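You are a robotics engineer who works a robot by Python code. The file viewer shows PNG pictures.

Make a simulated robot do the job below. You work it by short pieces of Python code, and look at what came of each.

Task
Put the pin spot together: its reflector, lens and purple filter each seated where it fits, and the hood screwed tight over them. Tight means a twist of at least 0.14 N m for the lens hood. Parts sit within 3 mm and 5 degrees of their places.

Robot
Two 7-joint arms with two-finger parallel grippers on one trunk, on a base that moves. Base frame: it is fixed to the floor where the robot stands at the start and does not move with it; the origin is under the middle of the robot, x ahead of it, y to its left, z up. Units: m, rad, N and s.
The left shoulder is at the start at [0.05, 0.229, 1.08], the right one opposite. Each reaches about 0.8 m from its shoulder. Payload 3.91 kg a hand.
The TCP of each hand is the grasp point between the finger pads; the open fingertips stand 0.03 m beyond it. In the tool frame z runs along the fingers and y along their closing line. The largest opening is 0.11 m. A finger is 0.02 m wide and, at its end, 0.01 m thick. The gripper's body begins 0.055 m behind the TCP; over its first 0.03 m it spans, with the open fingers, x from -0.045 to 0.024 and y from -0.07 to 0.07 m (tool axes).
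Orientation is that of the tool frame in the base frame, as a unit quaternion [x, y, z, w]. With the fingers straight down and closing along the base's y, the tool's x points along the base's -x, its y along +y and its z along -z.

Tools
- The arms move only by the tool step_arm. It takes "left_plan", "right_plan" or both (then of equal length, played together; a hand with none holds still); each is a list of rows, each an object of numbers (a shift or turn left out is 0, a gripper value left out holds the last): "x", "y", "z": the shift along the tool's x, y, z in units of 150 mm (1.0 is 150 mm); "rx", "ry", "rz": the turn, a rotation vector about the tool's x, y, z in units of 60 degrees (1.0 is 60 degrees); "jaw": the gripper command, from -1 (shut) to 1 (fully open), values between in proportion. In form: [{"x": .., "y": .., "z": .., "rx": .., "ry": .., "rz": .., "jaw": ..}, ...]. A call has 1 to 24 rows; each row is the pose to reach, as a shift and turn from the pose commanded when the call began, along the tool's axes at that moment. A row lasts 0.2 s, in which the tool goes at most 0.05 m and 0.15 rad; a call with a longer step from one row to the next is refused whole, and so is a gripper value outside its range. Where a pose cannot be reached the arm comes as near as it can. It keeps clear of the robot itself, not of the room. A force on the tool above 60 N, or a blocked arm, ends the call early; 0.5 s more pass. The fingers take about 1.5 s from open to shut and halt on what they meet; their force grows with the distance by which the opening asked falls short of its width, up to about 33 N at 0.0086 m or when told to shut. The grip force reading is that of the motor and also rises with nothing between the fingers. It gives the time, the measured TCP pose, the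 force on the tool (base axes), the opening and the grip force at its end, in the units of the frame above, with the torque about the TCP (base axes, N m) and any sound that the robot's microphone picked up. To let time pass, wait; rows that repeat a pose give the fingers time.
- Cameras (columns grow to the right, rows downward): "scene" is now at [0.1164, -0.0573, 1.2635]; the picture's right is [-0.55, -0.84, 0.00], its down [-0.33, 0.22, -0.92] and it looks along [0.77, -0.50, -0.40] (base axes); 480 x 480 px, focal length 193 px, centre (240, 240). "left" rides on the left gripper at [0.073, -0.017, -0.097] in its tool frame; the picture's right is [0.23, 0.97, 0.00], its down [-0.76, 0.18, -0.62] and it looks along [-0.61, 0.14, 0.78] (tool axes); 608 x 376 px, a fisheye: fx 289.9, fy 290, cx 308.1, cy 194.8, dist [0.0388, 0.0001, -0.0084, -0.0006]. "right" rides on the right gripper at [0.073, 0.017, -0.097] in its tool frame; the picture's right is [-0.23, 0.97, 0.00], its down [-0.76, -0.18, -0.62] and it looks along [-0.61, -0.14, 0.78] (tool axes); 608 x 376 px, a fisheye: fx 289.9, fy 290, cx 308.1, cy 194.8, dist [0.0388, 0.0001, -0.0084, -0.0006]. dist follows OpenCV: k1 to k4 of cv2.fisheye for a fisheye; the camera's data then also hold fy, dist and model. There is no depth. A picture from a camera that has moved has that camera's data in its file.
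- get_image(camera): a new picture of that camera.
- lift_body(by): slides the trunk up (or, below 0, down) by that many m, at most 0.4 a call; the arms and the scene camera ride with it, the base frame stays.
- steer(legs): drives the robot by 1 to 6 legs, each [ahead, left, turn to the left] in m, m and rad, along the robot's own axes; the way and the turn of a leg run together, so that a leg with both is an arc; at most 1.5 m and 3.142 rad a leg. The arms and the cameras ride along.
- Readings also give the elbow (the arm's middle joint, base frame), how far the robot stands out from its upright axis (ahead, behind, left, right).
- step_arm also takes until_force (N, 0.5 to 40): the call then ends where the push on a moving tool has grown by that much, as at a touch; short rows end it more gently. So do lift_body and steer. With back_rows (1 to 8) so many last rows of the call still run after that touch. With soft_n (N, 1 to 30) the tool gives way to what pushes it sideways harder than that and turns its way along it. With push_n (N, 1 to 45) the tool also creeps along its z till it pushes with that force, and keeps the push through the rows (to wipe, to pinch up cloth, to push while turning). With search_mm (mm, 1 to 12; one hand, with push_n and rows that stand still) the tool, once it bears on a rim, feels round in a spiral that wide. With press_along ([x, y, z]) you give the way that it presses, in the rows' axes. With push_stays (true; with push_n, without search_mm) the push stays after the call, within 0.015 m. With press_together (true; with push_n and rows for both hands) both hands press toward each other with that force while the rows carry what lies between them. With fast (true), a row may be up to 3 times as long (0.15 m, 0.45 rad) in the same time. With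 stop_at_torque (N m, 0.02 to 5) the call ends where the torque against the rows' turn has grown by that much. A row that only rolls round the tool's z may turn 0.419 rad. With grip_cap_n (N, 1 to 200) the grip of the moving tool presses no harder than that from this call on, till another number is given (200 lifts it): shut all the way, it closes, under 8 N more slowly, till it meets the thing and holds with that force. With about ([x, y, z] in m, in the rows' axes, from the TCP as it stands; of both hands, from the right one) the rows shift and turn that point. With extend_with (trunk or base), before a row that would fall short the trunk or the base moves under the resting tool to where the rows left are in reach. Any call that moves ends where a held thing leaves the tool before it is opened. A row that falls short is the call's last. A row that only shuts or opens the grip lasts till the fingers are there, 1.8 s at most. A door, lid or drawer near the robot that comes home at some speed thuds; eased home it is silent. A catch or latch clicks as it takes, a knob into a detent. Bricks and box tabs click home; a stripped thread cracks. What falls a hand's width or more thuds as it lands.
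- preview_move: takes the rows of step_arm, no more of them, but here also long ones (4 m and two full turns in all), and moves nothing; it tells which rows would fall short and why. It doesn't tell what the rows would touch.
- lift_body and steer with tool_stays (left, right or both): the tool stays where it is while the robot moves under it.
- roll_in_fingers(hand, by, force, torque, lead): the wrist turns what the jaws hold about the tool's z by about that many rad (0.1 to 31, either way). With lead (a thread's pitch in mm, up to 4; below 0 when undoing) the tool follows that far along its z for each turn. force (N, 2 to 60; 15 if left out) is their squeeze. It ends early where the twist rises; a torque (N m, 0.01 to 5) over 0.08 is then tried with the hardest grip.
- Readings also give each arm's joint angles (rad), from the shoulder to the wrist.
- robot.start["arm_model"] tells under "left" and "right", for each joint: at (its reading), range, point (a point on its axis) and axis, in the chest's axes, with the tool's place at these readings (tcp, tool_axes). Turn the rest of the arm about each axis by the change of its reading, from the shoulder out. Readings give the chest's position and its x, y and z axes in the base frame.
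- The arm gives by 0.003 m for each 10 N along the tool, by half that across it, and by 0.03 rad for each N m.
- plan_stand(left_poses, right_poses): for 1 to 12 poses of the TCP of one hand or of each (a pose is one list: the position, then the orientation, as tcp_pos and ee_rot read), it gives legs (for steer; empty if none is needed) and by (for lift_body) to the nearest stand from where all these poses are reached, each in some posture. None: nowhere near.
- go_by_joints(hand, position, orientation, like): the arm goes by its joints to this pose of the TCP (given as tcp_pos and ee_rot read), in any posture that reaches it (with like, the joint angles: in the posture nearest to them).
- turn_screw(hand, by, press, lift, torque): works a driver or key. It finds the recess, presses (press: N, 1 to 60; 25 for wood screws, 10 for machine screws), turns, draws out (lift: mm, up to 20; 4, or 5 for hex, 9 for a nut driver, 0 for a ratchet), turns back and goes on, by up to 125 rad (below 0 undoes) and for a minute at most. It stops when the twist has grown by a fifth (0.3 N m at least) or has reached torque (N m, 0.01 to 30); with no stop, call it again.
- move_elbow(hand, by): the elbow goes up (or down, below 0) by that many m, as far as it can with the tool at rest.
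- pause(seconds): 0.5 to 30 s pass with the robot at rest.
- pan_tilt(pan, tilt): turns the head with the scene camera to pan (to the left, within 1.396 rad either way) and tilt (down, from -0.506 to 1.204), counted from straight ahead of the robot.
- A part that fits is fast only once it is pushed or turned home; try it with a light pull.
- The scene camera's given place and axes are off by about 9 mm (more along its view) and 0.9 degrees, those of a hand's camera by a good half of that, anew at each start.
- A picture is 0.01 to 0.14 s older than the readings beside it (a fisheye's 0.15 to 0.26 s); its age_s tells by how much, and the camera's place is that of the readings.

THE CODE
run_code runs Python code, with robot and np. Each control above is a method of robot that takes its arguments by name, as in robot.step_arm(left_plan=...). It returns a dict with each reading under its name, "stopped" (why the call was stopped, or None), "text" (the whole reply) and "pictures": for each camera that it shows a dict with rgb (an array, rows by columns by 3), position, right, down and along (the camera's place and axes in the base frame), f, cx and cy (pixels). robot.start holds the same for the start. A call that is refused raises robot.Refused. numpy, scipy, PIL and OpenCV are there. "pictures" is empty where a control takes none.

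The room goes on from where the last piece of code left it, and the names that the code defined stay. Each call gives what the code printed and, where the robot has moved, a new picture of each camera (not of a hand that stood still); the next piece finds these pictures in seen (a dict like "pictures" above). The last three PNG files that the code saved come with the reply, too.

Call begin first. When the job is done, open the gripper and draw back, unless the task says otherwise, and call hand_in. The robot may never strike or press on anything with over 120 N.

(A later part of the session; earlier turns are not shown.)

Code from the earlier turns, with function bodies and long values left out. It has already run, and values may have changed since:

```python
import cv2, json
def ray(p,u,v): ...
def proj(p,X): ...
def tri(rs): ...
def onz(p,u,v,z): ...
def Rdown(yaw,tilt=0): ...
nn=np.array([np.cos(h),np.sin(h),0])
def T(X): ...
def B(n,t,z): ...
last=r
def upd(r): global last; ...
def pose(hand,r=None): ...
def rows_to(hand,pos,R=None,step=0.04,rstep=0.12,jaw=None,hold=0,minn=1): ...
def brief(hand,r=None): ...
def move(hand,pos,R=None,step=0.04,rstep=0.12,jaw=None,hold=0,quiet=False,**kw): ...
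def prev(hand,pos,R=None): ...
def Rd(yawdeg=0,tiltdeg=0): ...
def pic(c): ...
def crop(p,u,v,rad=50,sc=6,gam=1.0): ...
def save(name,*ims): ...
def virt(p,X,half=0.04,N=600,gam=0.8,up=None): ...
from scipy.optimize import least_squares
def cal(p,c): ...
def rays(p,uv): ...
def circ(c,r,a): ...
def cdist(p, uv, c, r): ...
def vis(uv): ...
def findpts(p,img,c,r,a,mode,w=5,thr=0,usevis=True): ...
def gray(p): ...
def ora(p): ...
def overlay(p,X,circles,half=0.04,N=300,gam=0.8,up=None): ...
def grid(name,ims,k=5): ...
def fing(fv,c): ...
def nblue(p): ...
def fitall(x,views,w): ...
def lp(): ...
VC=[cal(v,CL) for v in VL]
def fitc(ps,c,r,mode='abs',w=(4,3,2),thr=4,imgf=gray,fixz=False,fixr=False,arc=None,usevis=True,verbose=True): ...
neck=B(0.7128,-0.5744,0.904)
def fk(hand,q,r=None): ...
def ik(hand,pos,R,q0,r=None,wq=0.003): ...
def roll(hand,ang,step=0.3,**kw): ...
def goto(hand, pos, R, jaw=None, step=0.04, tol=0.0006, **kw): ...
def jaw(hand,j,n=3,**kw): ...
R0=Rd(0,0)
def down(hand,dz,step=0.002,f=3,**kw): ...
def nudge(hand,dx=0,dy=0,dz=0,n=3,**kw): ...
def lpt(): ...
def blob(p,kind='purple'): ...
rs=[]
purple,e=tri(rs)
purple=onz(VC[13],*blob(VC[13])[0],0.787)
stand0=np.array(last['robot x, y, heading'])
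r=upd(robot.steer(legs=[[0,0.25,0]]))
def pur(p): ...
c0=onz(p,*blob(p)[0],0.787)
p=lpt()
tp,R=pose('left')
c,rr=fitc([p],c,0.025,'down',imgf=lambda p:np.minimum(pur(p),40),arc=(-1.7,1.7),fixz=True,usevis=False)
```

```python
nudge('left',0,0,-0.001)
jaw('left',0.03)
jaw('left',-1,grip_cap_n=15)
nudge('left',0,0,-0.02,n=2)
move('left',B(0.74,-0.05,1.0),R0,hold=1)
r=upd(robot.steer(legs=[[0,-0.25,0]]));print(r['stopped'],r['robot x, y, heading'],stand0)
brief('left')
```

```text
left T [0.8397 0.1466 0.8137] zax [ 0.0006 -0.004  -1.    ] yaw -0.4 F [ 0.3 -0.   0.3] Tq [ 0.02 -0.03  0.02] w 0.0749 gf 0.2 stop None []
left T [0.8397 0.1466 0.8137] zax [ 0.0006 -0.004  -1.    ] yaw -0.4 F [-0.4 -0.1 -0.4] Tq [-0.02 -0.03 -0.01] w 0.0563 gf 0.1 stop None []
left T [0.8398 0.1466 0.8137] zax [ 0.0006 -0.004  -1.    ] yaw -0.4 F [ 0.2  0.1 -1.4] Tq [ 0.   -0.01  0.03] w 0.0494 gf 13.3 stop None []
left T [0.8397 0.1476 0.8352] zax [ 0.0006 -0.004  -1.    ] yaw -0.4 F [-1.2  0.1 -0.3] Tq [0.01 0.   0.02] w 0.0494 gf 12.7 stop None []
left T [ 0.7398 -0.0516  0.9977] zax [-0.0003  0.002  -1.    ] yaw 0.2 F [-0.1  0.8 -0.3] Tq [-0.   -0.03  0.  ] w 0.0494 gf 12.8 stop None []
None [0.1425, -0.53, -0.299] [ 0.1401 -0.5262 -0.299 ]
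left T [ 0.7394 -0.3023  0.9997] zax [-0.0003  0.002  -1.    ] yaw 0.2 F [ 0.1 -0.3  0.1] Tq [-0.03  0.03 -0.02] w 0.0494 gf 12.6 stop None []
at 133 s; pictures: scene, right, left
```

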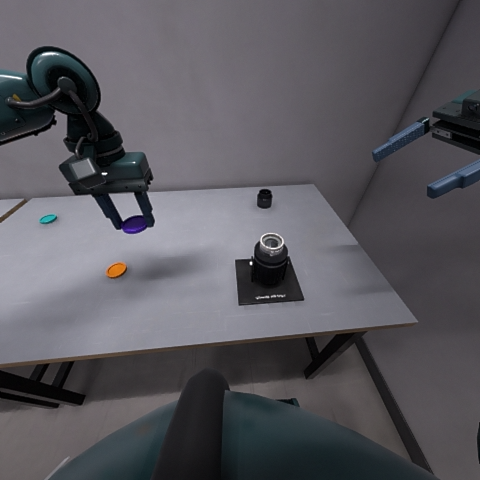

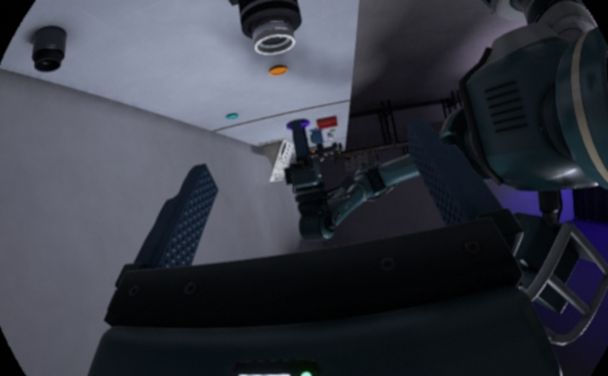

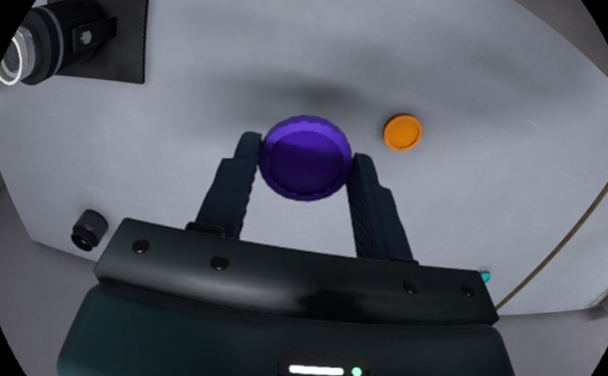

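```python
move('right',B(0.715,-0.77,0.96),Rd(90,55))
move('right',B(0.715,-0.705,0.935),Rd(90,55),step=0.02,hold=2)
move('left',B(0.7127,-0.575,0.99),R0,hold=1)
move('left',B(0.7127,-0.575,0.967),R0,step=0.008,hold=3)
def look(zc=0.025,zh=0.022):
    p=lpt();pr=pic('right');tp,R=pose('left')
    cl=tp+R.apply([0,0,zh])
    v=virt(pr,neck+[0,0,zc],0.04,800,gam=0.6)
    save('a.png',overlay(p,cl,[(cl,0.025),(np.r_[cl[:2],0.9232],0.025),(np.r_[cl[:2],0.8935],0.037)],N=800,half=0.05,gam=0.6),v['rgb'])
    return p,pr,v
_=look()
```

```text
right T [ 0.7148 -0.7703  0.9581] zax [ 0.0019  0.8203 -0.5719] yaw 90.0 F [ 0.5 -0.4  0.3] Tq [-0.    0.01 -0.01] w 0.11 gf 0.0 stop None []
right T [ 0.7153 -0.7051  0.9349] zax [-0.001   0.8184 -0.5747] yaw 90.0 F [ 0.3 -0.1 -0.6] Tq [-0.03 -0.02 -0.02] w 0.11 gf 0.1 stop None []
left T [ 0.7123 -0.5719  0.9903] zax [ 0.002   0.0003 -1.    ] yaw 0.2 F [0.8 0.9 0.3] Tq [ 0.01 -0.05 -0.01] w 0.0494 gf 12.9 stop None []
left T [ 0.7135 -0.5764  0.9662] zax [ 0.  0. -1.] yaw -0.3 F [-0.4 -0.  -0.5] Tq [ 0.01 -0.01  0.  ] w 0.0494 gf 12.2 stop None []
at 139 s; pictures: scene, right, left, a.png
```

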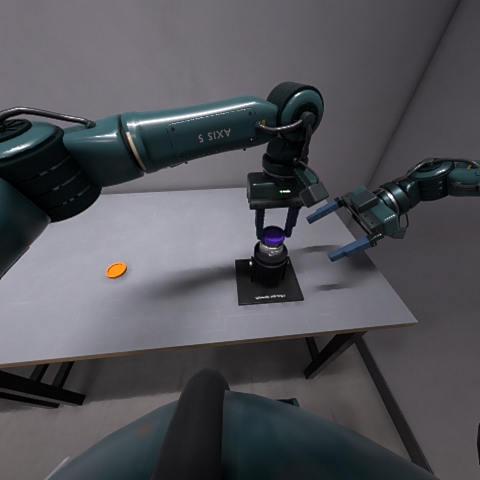

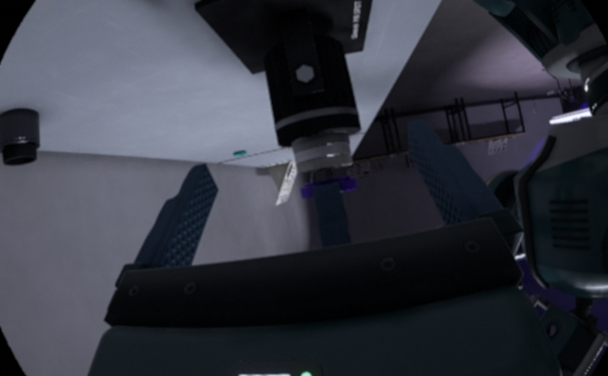

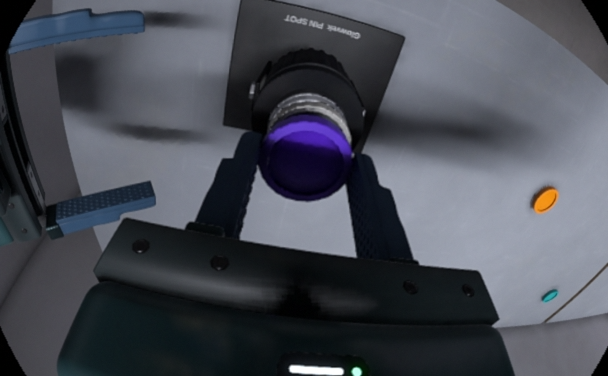

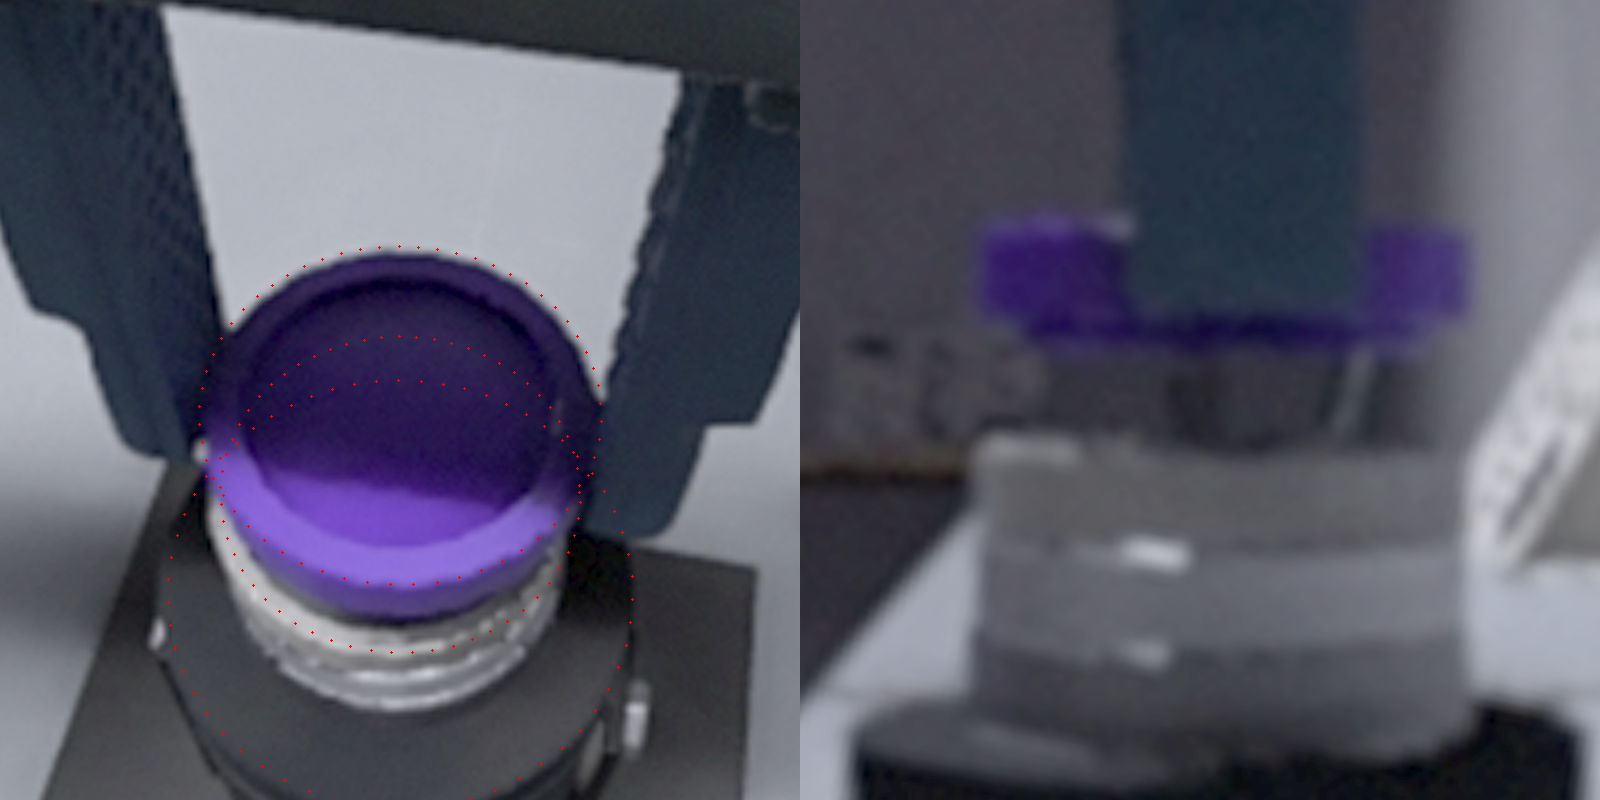

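```python
nudge('left',0.0003,0.0014,0.006,n=4)
_=look()
```

```text
left T [ 0.7122 -0.5766  0.9603] zax [ 0.  0. -1.] yaw -0.3 F [0.2 0.2 0.1] Tq [-0.   -0.02  0.01] w 0.0494 gf 12.9 stop None []
at 140 s; pictures: scene, left, a.png
```

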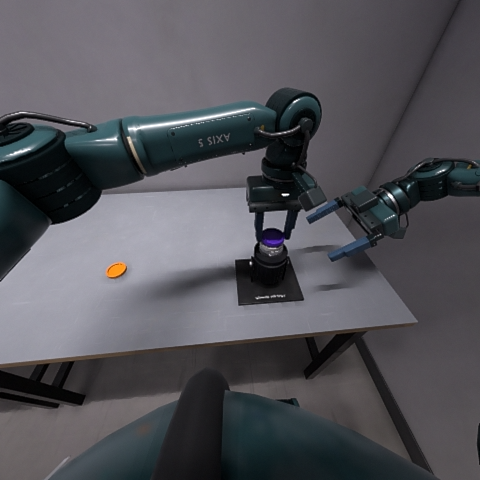

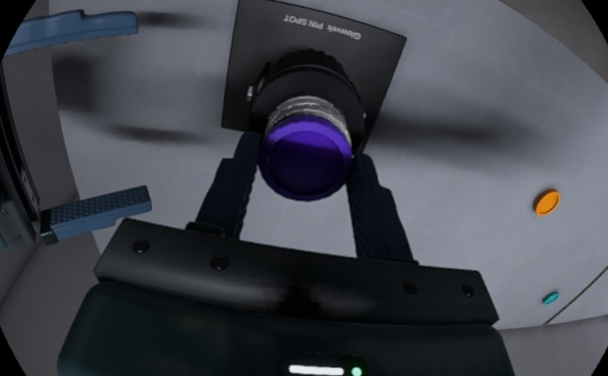

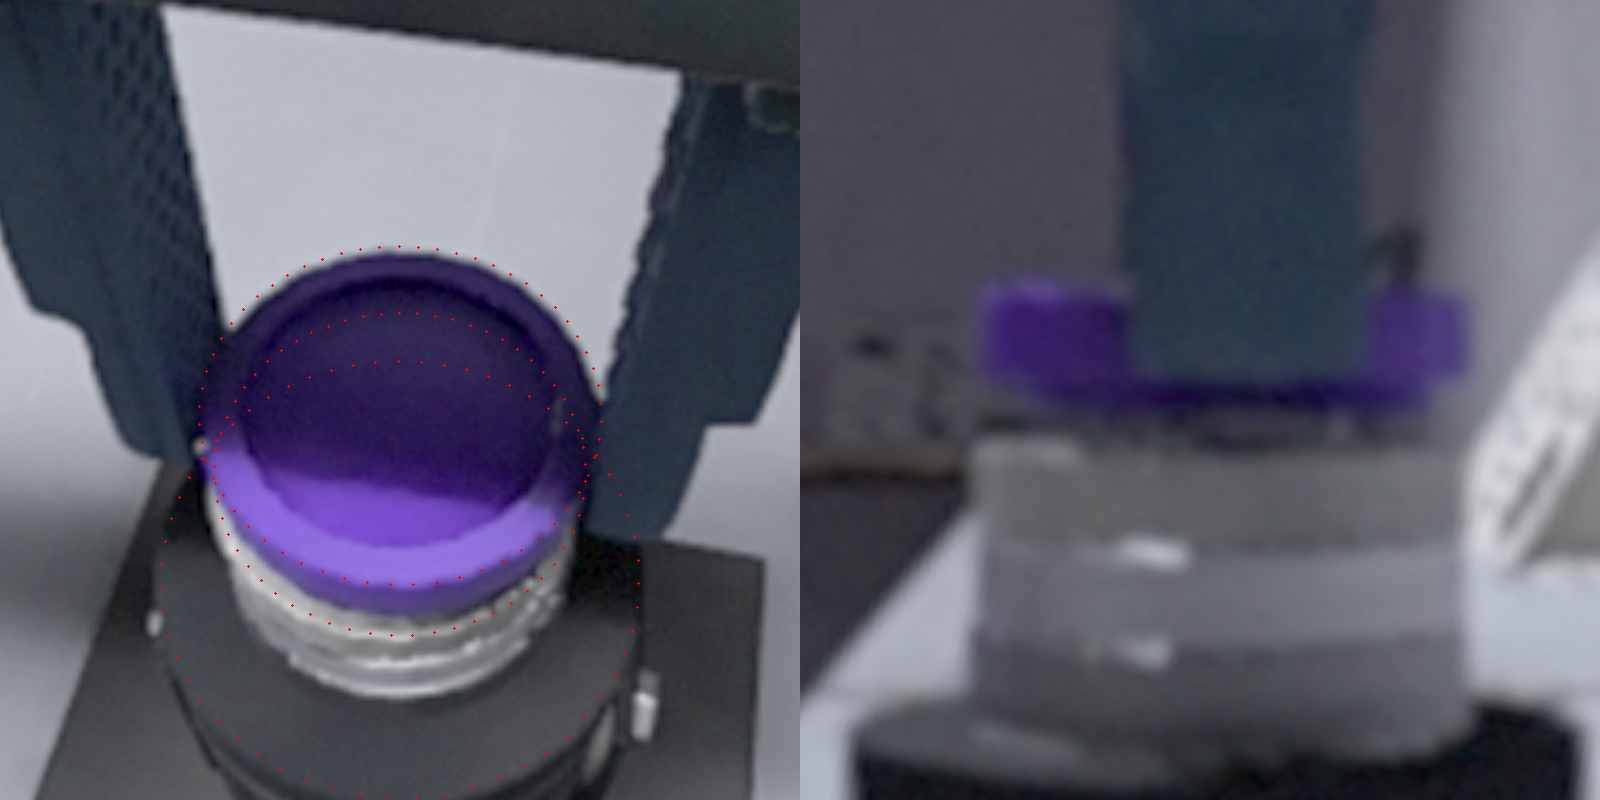

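```python
nudge('left',0.0002,0.0005,0.001,n=3)
down('left',0.009,step=0.001,f=3)
r=upd(robot.step_arm(left_plan=[dict(z=0.0)]*6,push_n=4,soft_n=1.5));brief('left')
_=look()
```

```text
left T [ 0.7136 -0.5755  0.9588] zax [-0.002  -0.0003 -1.    ] yaw -0.4 F [0.4 1.  0. ] Tq [0.03 0.01 0.01] w 0.0494 gf 12.8 stop None []
left T [ 0.711  -0.5758  0.9542] zax [-0.0003  0.002  -1.    ] yaw -0.4 F [ 0.6 -0.3  0.2] Tq [-0.    0.01  0.  ] w 0.0494 gf 12.7 stop stopped in row 9 (left hand): the force on the tool changed by as much as was asked; the commanded pose now lies on the row's line, as far along as the tool got []
left T [ 0.7109 -0.5758  0.9541] zax [-0.0017 -0.0023 -1.    ] yaw -0.3 F [0.  0.2 4.2] Tq [-0.06  0.01 -0.01] w 0.0494 gf 13.0 stop None []
at 144 s; pictures: scene, left, a.png
```

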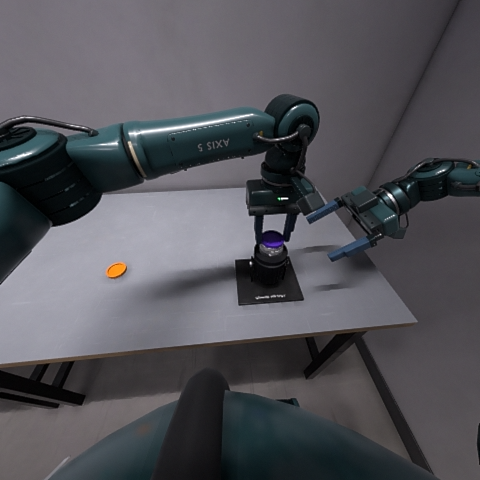

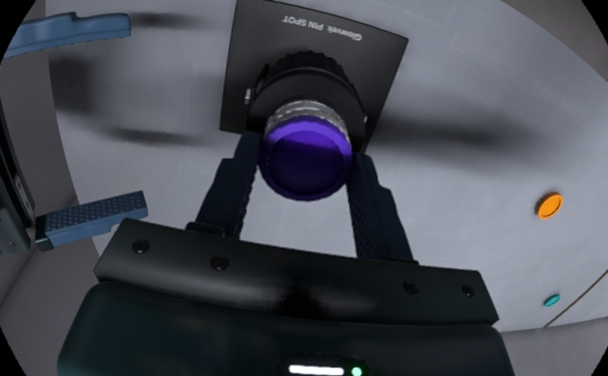

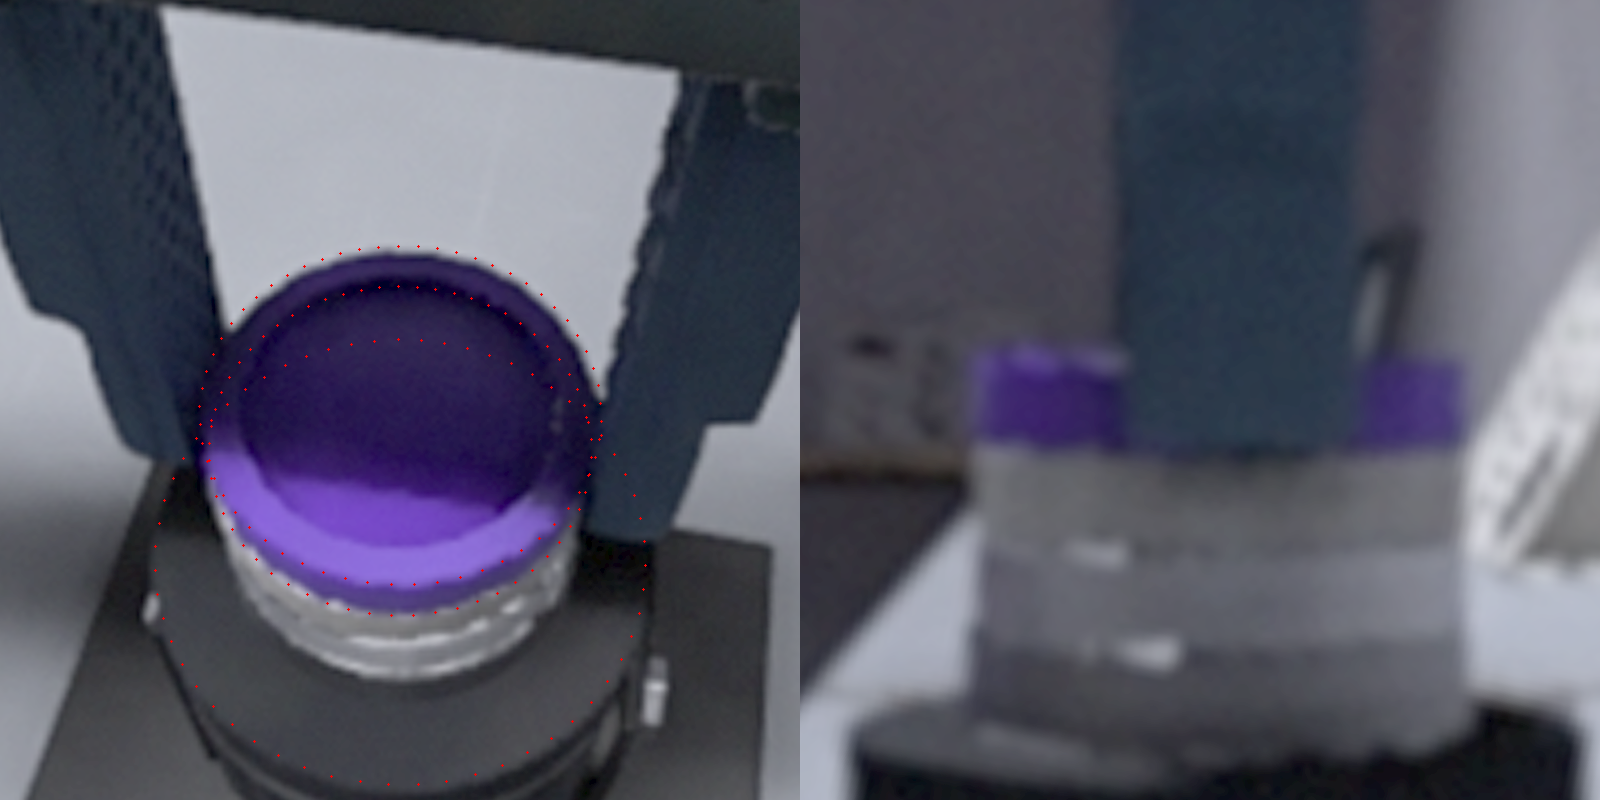

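```python
seatF=pose('left')[0].copy()
jaw('left',0.4)
nudge('left',0,0,-0.035,n=3)
pr=pic('right');stackR=virt(pr,neck+[0,0,0.012],0.045,800,gam=0.6)
move('left',B(0.66,-0.55,1.02),Rd(0,0),jaw=1)
move('left',B(0.655,-0.525,0.975),Rd(-35,40))
move('left',B(0.655,-0.525,0.935),Rd(-35,48),step=0.015,hold=2)
p=lp();stackL=virt(p,neck+[0,0,0.012],0.045,800,gam=0.6)
save('a.png',stackL['rgb'],stackR['rgb'])
```

```text
left T [ 0.7109 -0.5758  0.9543] zax [-0.002  -0.0003 -1.    ] yaw -0.4 F [0.5 0.1 0. ] Tq [ 0.01  0.03 -0.01] w 0.077 gf 0.0 stop None []
left T [ 0.7131 -0.5738  0.9869] zax [-0.002  -0.0003 -1.    ] yaw -0.4 F [ 1.1 -0.1  0.4] Tq [-0.03 -0.03 -0.01] w 0.077 gf 0.0 stop None []
left T [ 0.6589 -0.5532  1.0194] zax [ 0.0003 -0.002  -1.    ] yaw 0.2 F [ 0.2 -1.  -0.4] Tq [0.03 0.03 0.  ] w 0.1101 gf 0.2 stop None []
left T [ 0.6563 -0.5226  0.977 ] zax [ 0.5234 -0.3671 -0.769 ] yaw -34.9 F [ 0.2 -0.3  0.3] Tq [ 0.04 -0.03  0.02] w 0.1101 gf 0.1 stop None []
left T [ 0.6546 -0.5255  0.9341] zax [ 0.6116 -0.4262 -0.6665] yaw -35.0 F [-0.5  0.  -0.4] Tq [ 0.02 -0.03 -0.02] w 0.1101 gf 0.1 stop None []
at 151 s; pictures: scene, left, a.png
```

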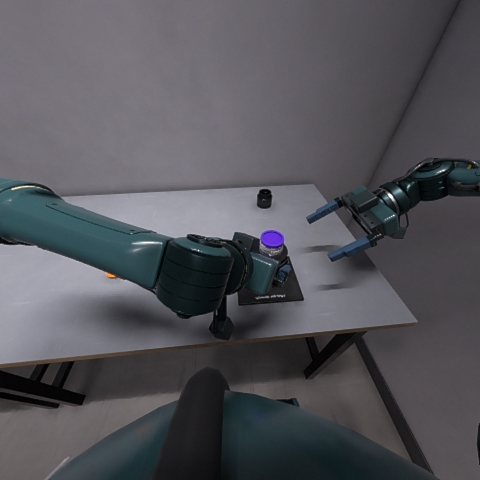

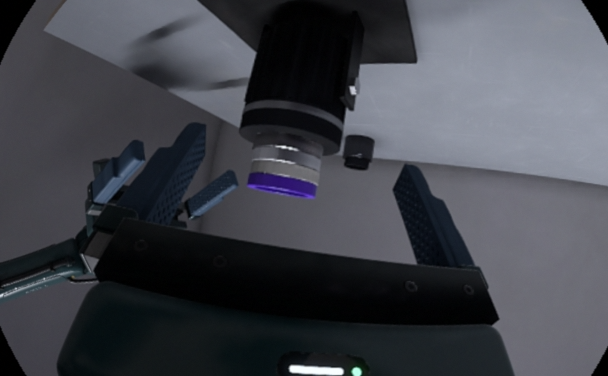

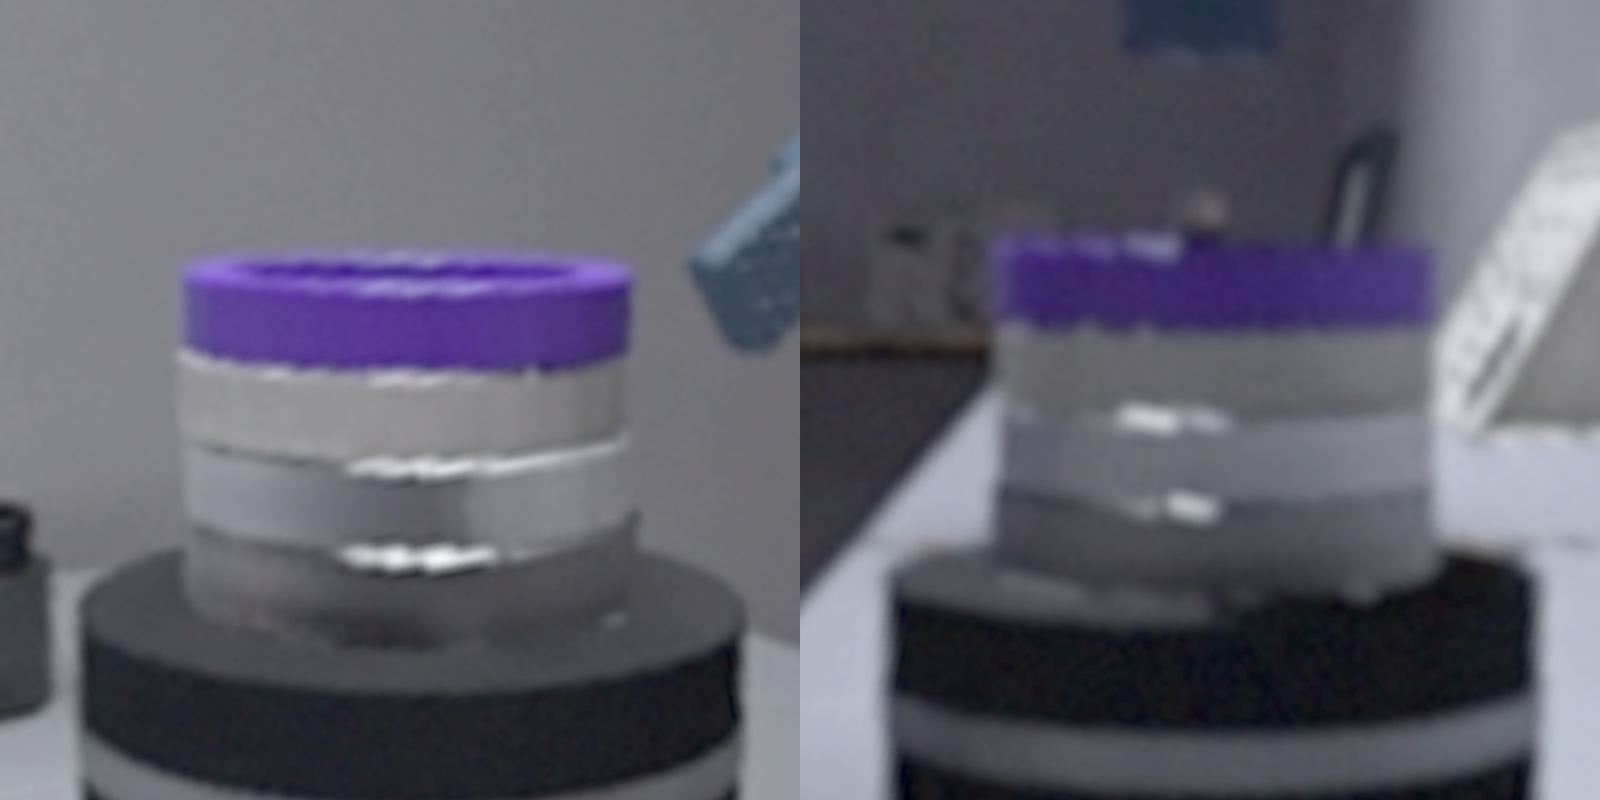

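```python
PH=p
move('left',B(0.655,-0.525,0.985),Rd(-35,40),step=0.02)
move('left',B(0.68,-0.35,1.02),Rd(0,0))
move('right',B(0.68,-0.80,0.98),Rd(90,45))
move('right',B(0.58,-0.84,0.96),Rd(105,15),hold=2)
pr=pic('right');PB=pr
chest=np.array(last['chest position'])
v=virt(pr,np.r_[chest[:2],0.65]+nn*0.15,0.6,900,gam=0.6)
im=v['rgb'].copy()
for dn in (0,0.1,0.2,0.3):
    for z in np.arange(0.1,1.11,0.1):
        u=proj(v,np.r_[chest[:2],z]+nn*dn)[0];cv2.circle(im,(int(u[0]),int(u[1])),3,(255,0,0) if abs(z-0.8)>0.01 else (0,255,0),-1)
save('a.png',im)
hx=B(1.10,-0.66,0.80)
grid('b.png',[overlay(q,hx,[(B(1.10,-0.66,0.778),0.03),(B(1.10,-0.66,0.82),0.03)],half=0.06,N=400,gam=0.6) for q in (VC[3],VC[4],VC[7],VC[9],VC[13],PH)],3)
```

```text
left T [ 0.6546 -0.5265  0.9852] zax [ 0.5299 -0.3684 -0.7638] yaw -35.1 F [-0.2 -0.4  0.4] Tq [-0.02  0.03  0.02] w 0.1101 gf 0.0 stop None []
left T [ 0.6816 -0.348   1.018 ] zax [-0.0056 -0.0029 -1.    ] yaw -0.2 F [0.1 0.3 0.1] Tq [ 0.03  0.04 -0.01] w 0.1101 gf 0.0 stop None []
right T [ 0.681  -0.8004  0.9786] zax [ 0.0012  0.7096 -0.7046] yaw 90.3 F [-0.2 -0.5  0.2] Tq [-0.04  0.05 -0.01] w 0.11 gf 0.0 stop None []
right T [ 0.5775 -0.8395  0.9604] zax [-0.0635  0.2487 -0.9665] yaw 104.6 F [ 0.1  0.1 -1.1] Tq [-0.01  0.02 -0.02] w 0.11 gf 0.0 stop None []
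at 156 s; pictures: scene, right, left, a.png, b.png
```

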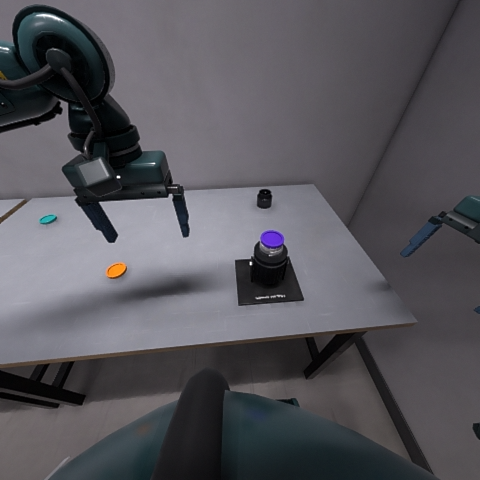

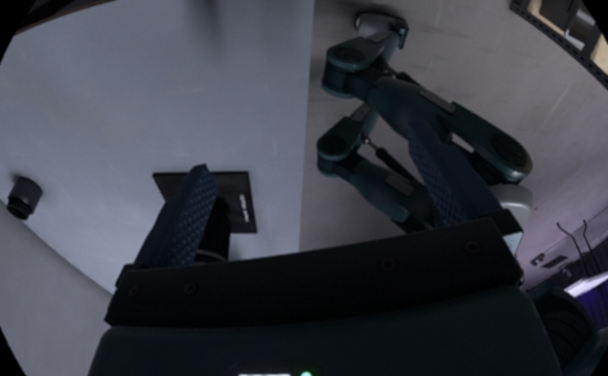

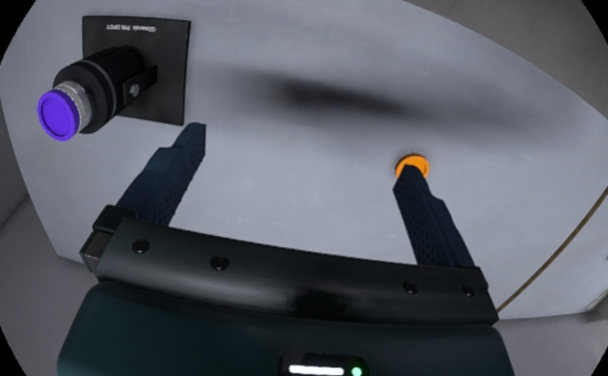

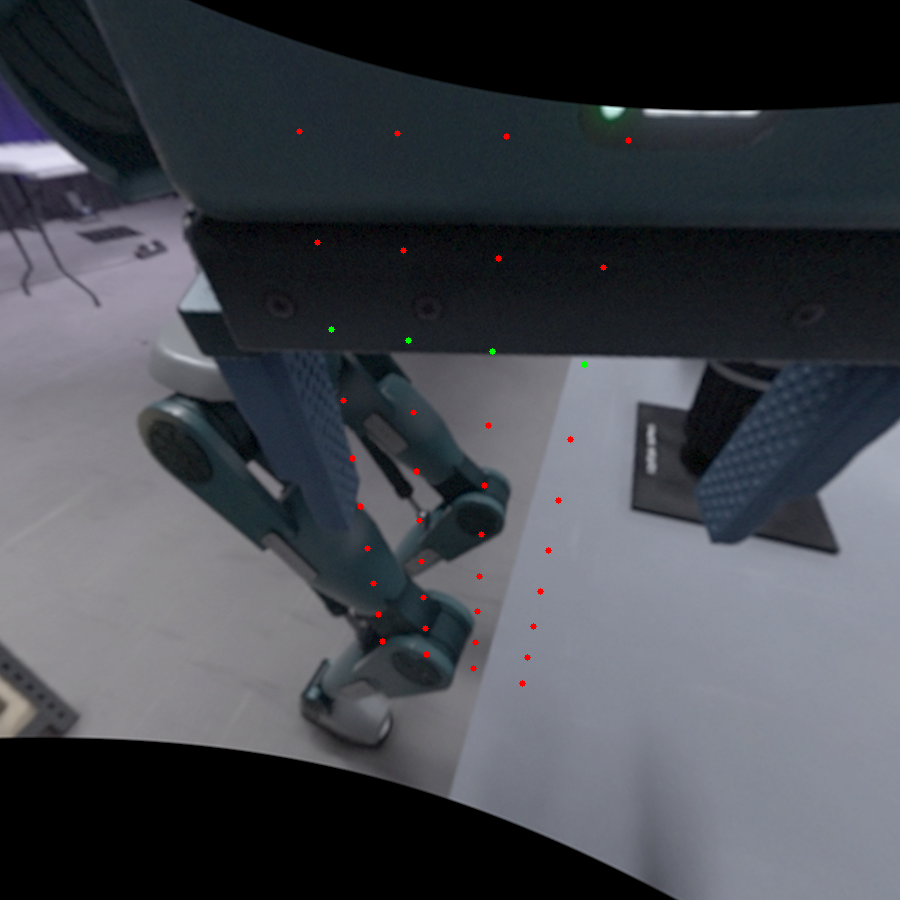

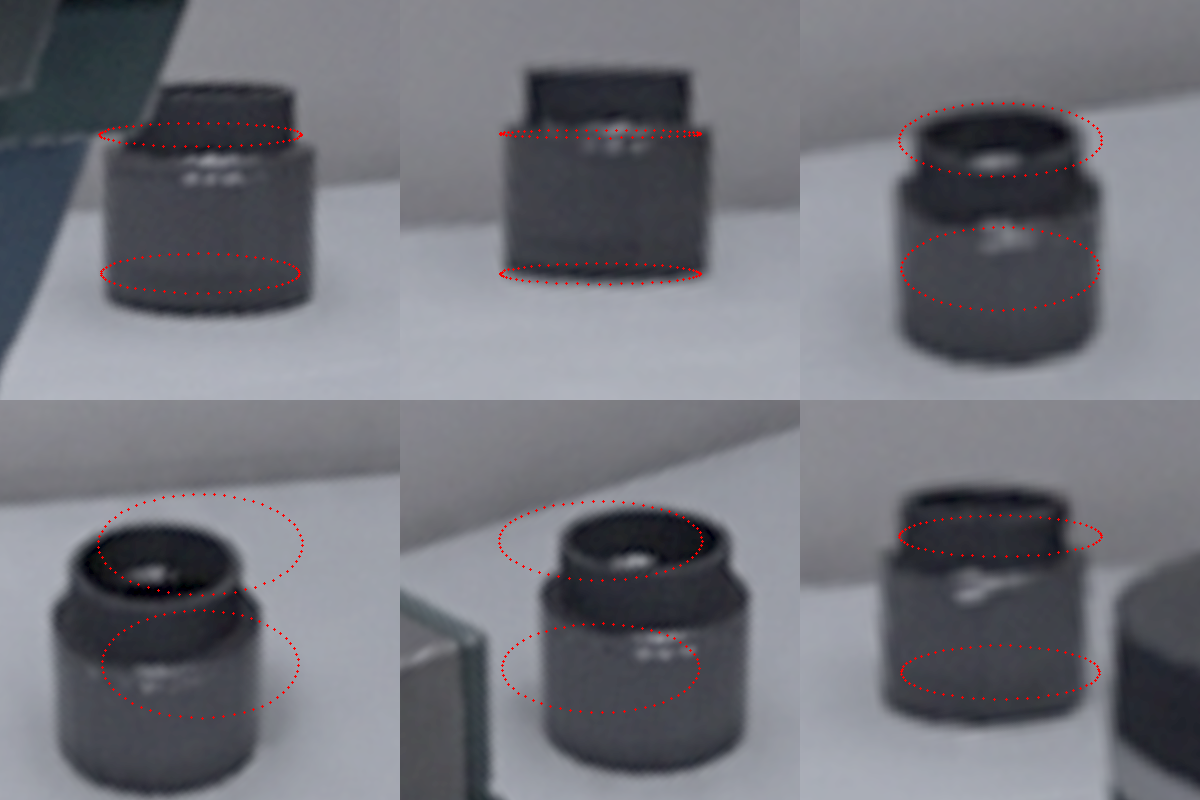

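```python
rs=[ray(virt(q,hx,0.06,400),*uv) for q,uv in zip((VC[3],VC[4],VC[7],VC[9],VC[13],PH),[(227,92),(208,73),(198,137),(157,163),(245,143),(185,100)])]
htop,e=tri(rs);print(T(htop),e)
hb=np.r_[htop[:2],0.778]
grid('b.png',[overlay(q,hb+[0,0,0.03],[(hb,0.029),(hb+[0,0,0.042],0.029),(htop,0.0235)],half=0.06,N=400,gam=0.6) for q in (VC[3],VC[4],VC[7],VC[9],VC[13],PH)],3)
for tl in (0,20,30,45):
    print(tl,robot.plan_stand(right_poses=[list(hb+[0,0,0.04])+list(Rd(0,tl).as_quat())])['text'].replace('\n',' '),'| left',robot.plan_stand(left_poses=[list(hb+[0,0,0.04])+list(Rd(-25,tl).as_quat())])['text'].replace('\n',' '))
print(last['text'])
```

```text
[ 1.0604 -0.6406  0.8376] [0.0024, 0.004, 0.0011, 0.0003, 0.001, 0.0015]
0 legs: [[0.075, -0.075, 0.0], [0.0, 0.0, 1.047]] by: -0.2 | left legs: [[0.075, 0.0, 0.0], [0.0, 0.0, -1.571]] by: 0.0
20 legs: [[0.075, 0.0, 0.0], [0.0, 0.0, 0.524]] by: 0.0 | left legs: [[0.075, 0.0, 0.0], [0.0, 0.0, -1.047]] by: -0.2
30 legs: [[0.15, 0.0, 0.0]] by: 0.0 | left legs: [[0.075, -0.15, 0.0], [0.0, 0.0, -0.524]] by: 0.0
45 legs: [[0.15, 0.0, 0.0]] by: 0.0 | left legs: [[0.075, -0.075, 0.0], [0.0, 0.0, -0.524]] by: 0.0
time: 156.3
left_tcp_pos: [0.5467, -0.5358, 1.0203]
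left_ee_rot: [0.152, 0.988, -0.001, -0.003]
left_wrist_force: [-0.4, -0.9, 0.7]
left_mean force: [-0.56, -0.01, -0.12]
left_wrist_torque: [0.01, 0.0, -0.01]
left_grip_width: 0.1101
left_grip_force: 0.0
left_joint angles: [1.834, 0.627, -1.435, 1.909, -1.262, 1.768, -1.813]
left_elbow: [0.5479, -0.2404, 1.143]
right_tcp_pos: [0.3036, -0.9727, 0.9604]
right_ee_rot: [-0.685, 0.717, 0.089, 0.094]
right_wrist_force: [0.1, 0.1, -1.1]
right_mean force: [-0.18, 0.13, 0.31]
right_wrist_torque: [0.0, 0.02, -0.02]
right_grip_width: 0.11
right_grip_force: 0.0
right_joint angles: [0.321, 2.086, -0.384, 2.147, -0.894, 1.288, 1.578]
right_elbow: [0.0098, -1.0123, 1.2197]
right joints allow a turn about the tool's z of: [1.92, -4.712]
trunk travel left (down, up): [-0.293, 0.21]
robot x, y, heading: [0.1425, -0.5303, -0.299]
stands out: [0.436, 0.295, 0.455, 0.572]
chest position: [0.1394, -0.5273, 1.072]
chest axes: [[0.9543, -0.2989, -0.0002], [0.2989, 0.9543, 0.0001], [0.0001, -0.0002, 1.0]]
head pan, tilt: [-0.099, 0.752]
at 156 s; pictures: scene, b.png
```

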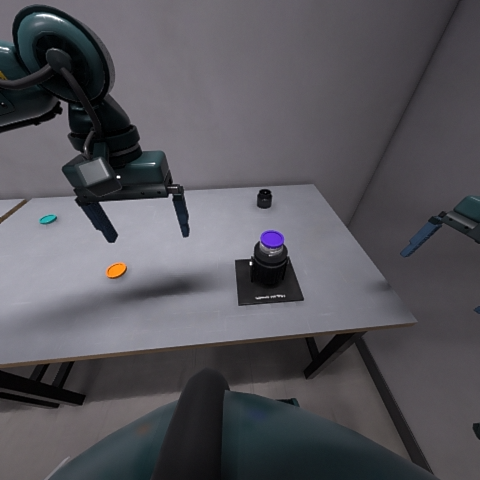

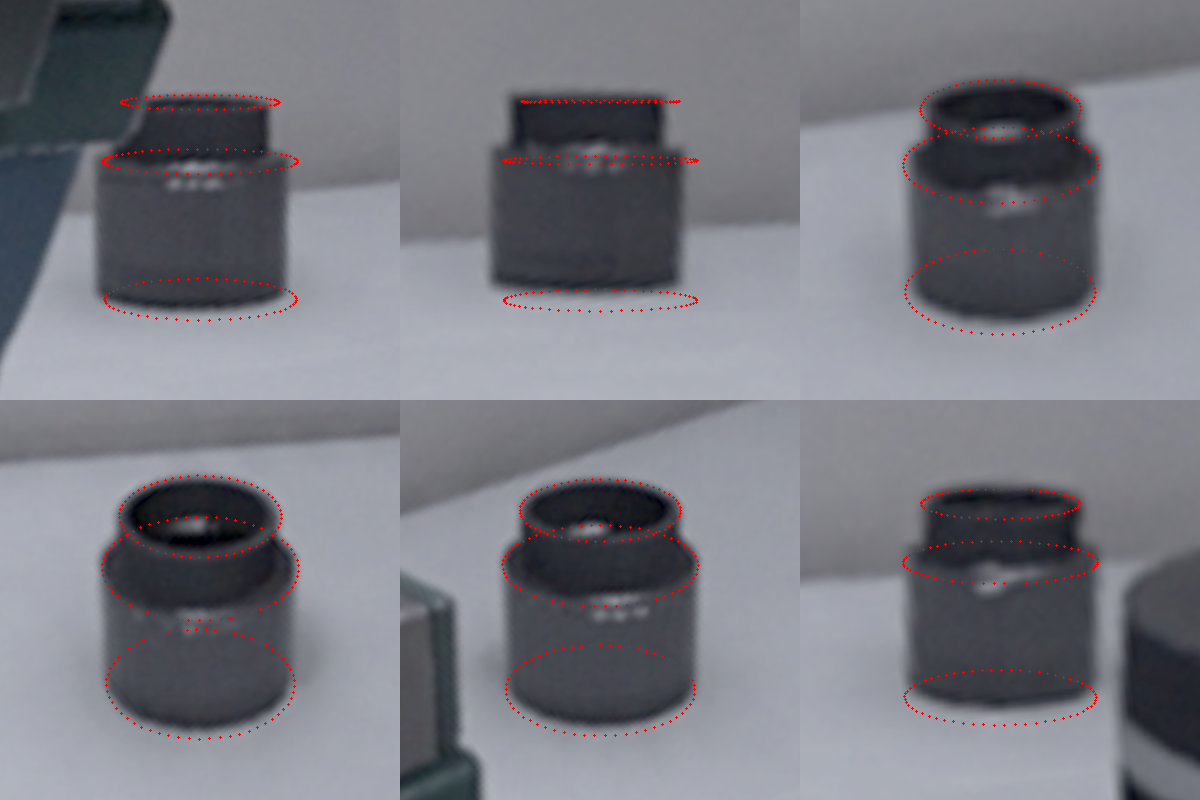

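```python
move('left',B(0.66,-0.22,1.02),Rd(0,0))
move('right',B(0.62,-0.82,1.07),Rd(90,0))
roll('right',np.radians(-270));brief('right');print(last['right_joint angles'])
VR=[]
for (n_,t_,z_,yw,tl) in [(0.68,-0.66,1.05,0,0),(0.69,-0.575,1.01,0,0),(0.70,-0.55,1.02,-60,10),(0.76,-0.58,1.02,-120,0),(0.66,-0.56,1.0,-20,30)]:
    move('right',B(n_,t_,z_),Rd(yw,tl),hold=3)
    VR.append(pic('right'))
move('right',B(0.80,-0.78,1.02),Rd(0,0))
move('right',B(0.80,-0.78,0.95),Rd(0,0),hold=2)
FR=[]
for j in (1.0,0.0,-0.6):
    upd(robot.step_arm(right_plan=[dict(jaw=j)]*4))
    FR.append((pic('right'),pose('right'),last['right_grip_width']))
upd(robot.step_arm(right_plan=[dict(jaw=1)]*2))
ims=[]
for fv in FR:
    a0=fing(fv,np.zeros(6))
    for k in range(2):
        u,v=np.round(a0[k][0]).astype(int);im=crop(fv[0],u,v,20,10,0.6).copy()
        print(fv[2],k,'origin',u-20,v-20)
        ims.append(im)
grid('a.png',[ims[i] for i in (0,2,4,1,3,5)],3)
ftop=neck+[0,0,0.028]
grid('b.png',[overlay(q,ftop,[(ftop,0.025)],N=300) for q in VR])
```

```text
left T [ 0.6597 -0.2184  1.0193] zax [ 0.0014  0.0043 -1.    ] yaw 0.2 F [-0.2 -0.9  1. ] Tq [ 0.04  0.03 -0.01] w 0.1101 gf 0.0 stop None []
right T [ 0.6215 -0.8186  1.0707] zax [-0.0044  0.0007 -1.    ] yaw 90.5 F [0. 0. 1.] Tq [-0.01 -0.01 -0.04] w 0.11 gf 0.0 stop None []
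right T [ 0.6212 -0.8191  1.0709] zax [-0.002  -0.0003 -1.    ] yaw 0.6 F [ 0.1 -0.5 -0.5] Tq [ 0.   -0.01  0.  ] w 0.11 gf 0.1 stop None []
[-0.293, 1.897, 0.778, 1.99, -1.075, 1.845, -2.494]
right T [ 0.6808 -0.6597  1.0486] zax [-0.0023  0.0017 -1.    ] yaw 0.1 F [ 0.9 -0.2  0.2] Tq [-0.03 -0.02 -0.03] w 0.11 gf 0.2 stop None []
right T [ 0.6892 -0.5762  1.0128] zax [ 0.0042 -0.0014 -1.    ] yaw -0.4 F [-0.9 -0.1  0.8] Tq [-0.01 -0.    0.01] w 0.11 gf 0.1 stop None []
right T [ 0.6912 -0.5699  1.0145] zax [ 0.0393 -0.0348 -0.9986] yaw -19.4 F [-0.8  0.8  0. ] Tq [0.01 0.03 0.02] w 0.11 gf 0.1 stop None []
right T [ 0.6987 -0.5722  1.0149] zax [ 0.0343 -0.0359 -0.9988] yaw -29.6 F [-0.1 -0.9  0. ] Tq [0.03 0.01 0.02] w 0.11 gf 0.0 stop None []
right T [ 0.6843 -0.5701  1.0107] zax [ 0.1686 -0.0845 -0.9821] yaw -27.1 F [-0.2 -0.2  0.5] Tq [-0.01  0.02  0.02] w 0.11 gf 0.1 stop None []
right T [ 0.8011 -0.7798  1.0208] zax [ 0.0056  0.0029 -1.    ] yaw -0.1 F [0.1 0.3 0.1] Tq [-0.03  0.01  0.04] w 0.11 gf 0.1 stop None []
right T [ 0.7985 -0.7794  0.9486] zax [-0.004  -0.0006 -1.    ] yaw 0.1 F [-0.   0.7  0.3] Tq [0.02 0.01 0.  ] w 0.11 gf 0.0 stop None []
0.11 0 origin 187 138
0.11 1 origin 395 95
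0.055 0 origin 229 127
0.055 1 origin 338 104
0.0221 0 origin 260 120
0.0221 1 origin 304 110
at 176 s; pictures: scene, right, left, a.png, b.png
```

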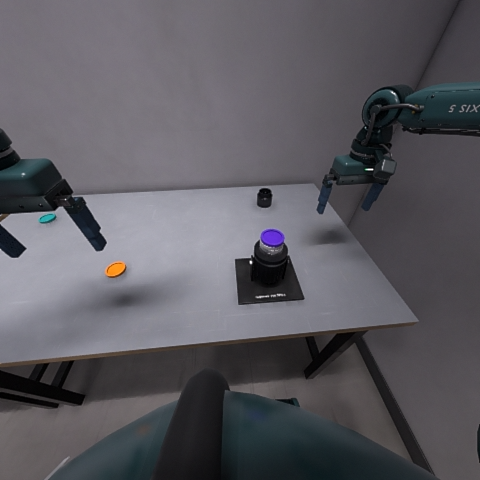

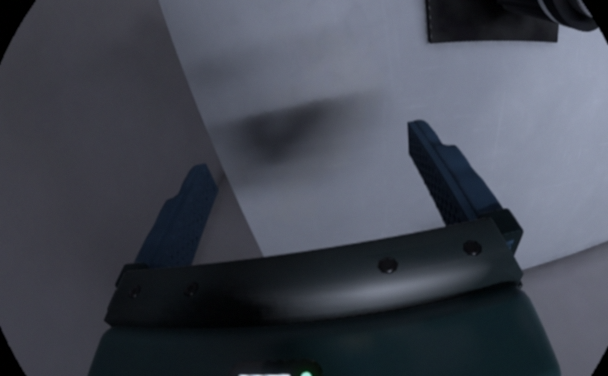

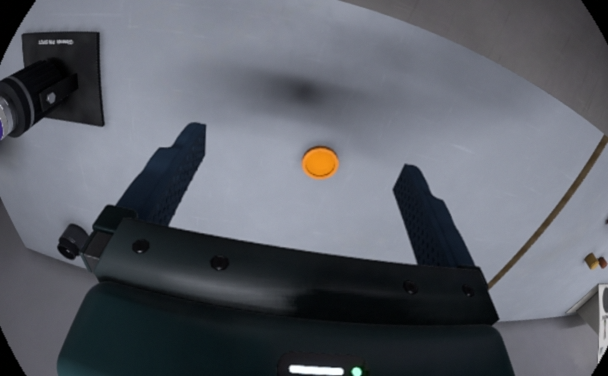

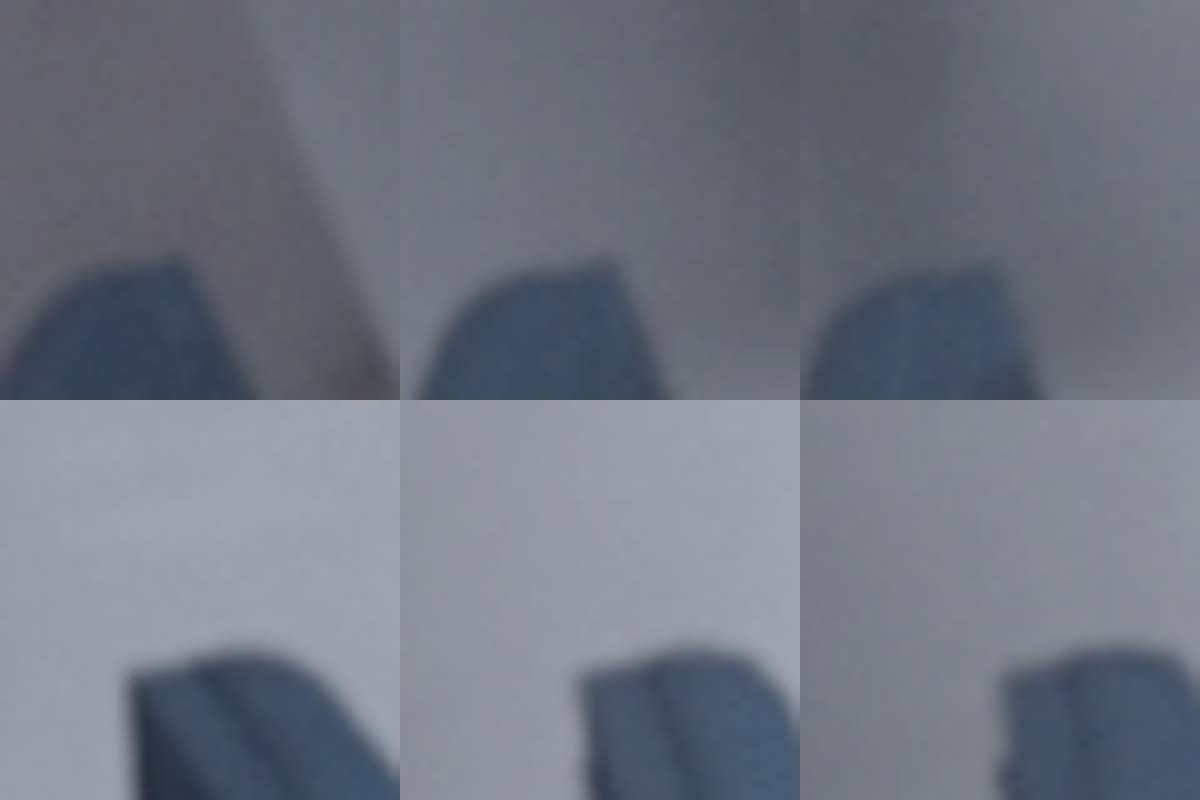

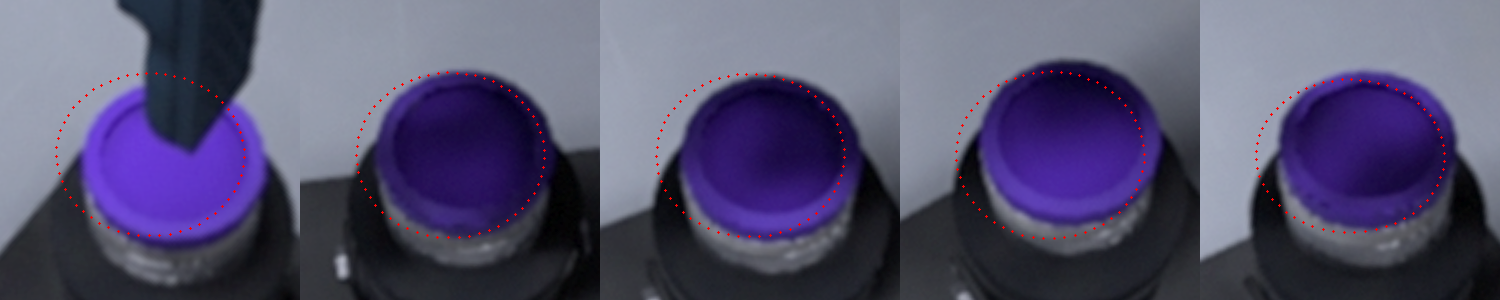

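```python
print(last['right_joint angles'],T(np.array(last['right_elbow'])))
for a in [(0.70,-0.55,1.02,-60,10),(0.713,-0.574,1.0,0,0),(0.713,-0.574,0.93,0,0),(0.713,-0.574,0.93,-90,0)]:
    prev('right',B(*a[:3]),Rd(*a[3:]))
frobs=[(0,-1,187+18.2,138+25),(0,1,395+12.2,95+26.7),(1,-1,229+21.0,127+25),(1,1,338+17.3,104+27.2),(2,-1,260+19.7,120+25.5),(2,1,304+19.6,110+27.2)]
# filter centres picked in the virtual views
pk=[(175,163),(165,152),(173,155),(171,141),(168,146)]
pix=[proj(q,(lambda o,d:o+d*0.2)(*ray(virt(q,ftop,0.04,300),*uv)))[0] for q,uv in zip(VR,pk)]
def res(c):
    out=[]
    for i,sy,u,v in frobs:
        p,(tp,R),w_=FR[i];out.append(3*(proj(cal(p,c),tp+R.apply([0.0095,sy*(w_/2+0.0008),0.03]))[0]-[u,v]))
    for q,uv in zip(VR,pix): out.append((proj(cal(q,c),ftop)[0]-uv)*0.5)
    out.append(c[:3]/0.005);out.append(c[3:]/0.008)
    return np.concatenate(out)
so=least_squares(res,np.zeros(6),x_scale=0.001);CR=so.x;print(CR,so.fun.round(1))
pp=cal(FR[0][0],CR);tp,R=FR[0][1]
CTR={k:R.inv().apply(pp[k]-(tp if k=='position' else 0)) for k in ('position','right','down','along')};print(CTR)
def rpt():
    p=dict(pic('right'));tp,R=pose('right')
    for k in CTR: p[k]=R.apply(CTR[k])+(tp if k=='position' else 0)
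    return p
```

```text
[-1.016, 2.309, 0.958, 1.494, -1.189, 1.429, -2.625] [ 0.532  -0.9128  1.1735]
right hand would fall short: row 5 (row 5: joint 1, 2 at its end (1 is at the shoulder); short by 0.047 m and 0.192 rad; another posture of the arm reaches the last pose; with extend_with the robot looks for a place from which the rows are in reach)
every row is in reach
right hand would fall short: row 3 (row 3: joint 1, 2 at its end (1 is at the shoulder); short by 0.004 m and 0.0 rad; another posture of the arm reaches the last pose; with extend_with the robot looks for a place from which the rows are in reach)
right hand would fall short: row 7 (row 7: joint 1, 2 at its end (1 is at the shoulder); short by 0.006 m and 0.035 rad; another posture of the arm reaches the last pose; with extend_with the robot looks for a place from which the rows are in reach)
[-0.0065 -0.0021 -0.0085 -0.0069  0.0488  0.0062] [ 5.7 -0.8  2.3  1.4 -4.3  1.2 -0.5 -2.1 -3.   1.2  0.2 -1.6 -1.   0.8  0.   1.7  1.5  2.3  1.1 -0.2  0.5  0.6 -1.3 -0.4 -1.7 -0.9  6.1  0.8]
{'position': array([ 0.0815,  0.0111, -0.1044]), 'right': array([-0.2027,  0.9784, -0.0412]), 'down': array([-0.7555, -0.1831, -0.629 ]), 'along': array([-0.623 , -0.0964,  0.7763])}
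at 176 s; pictures: scene
```

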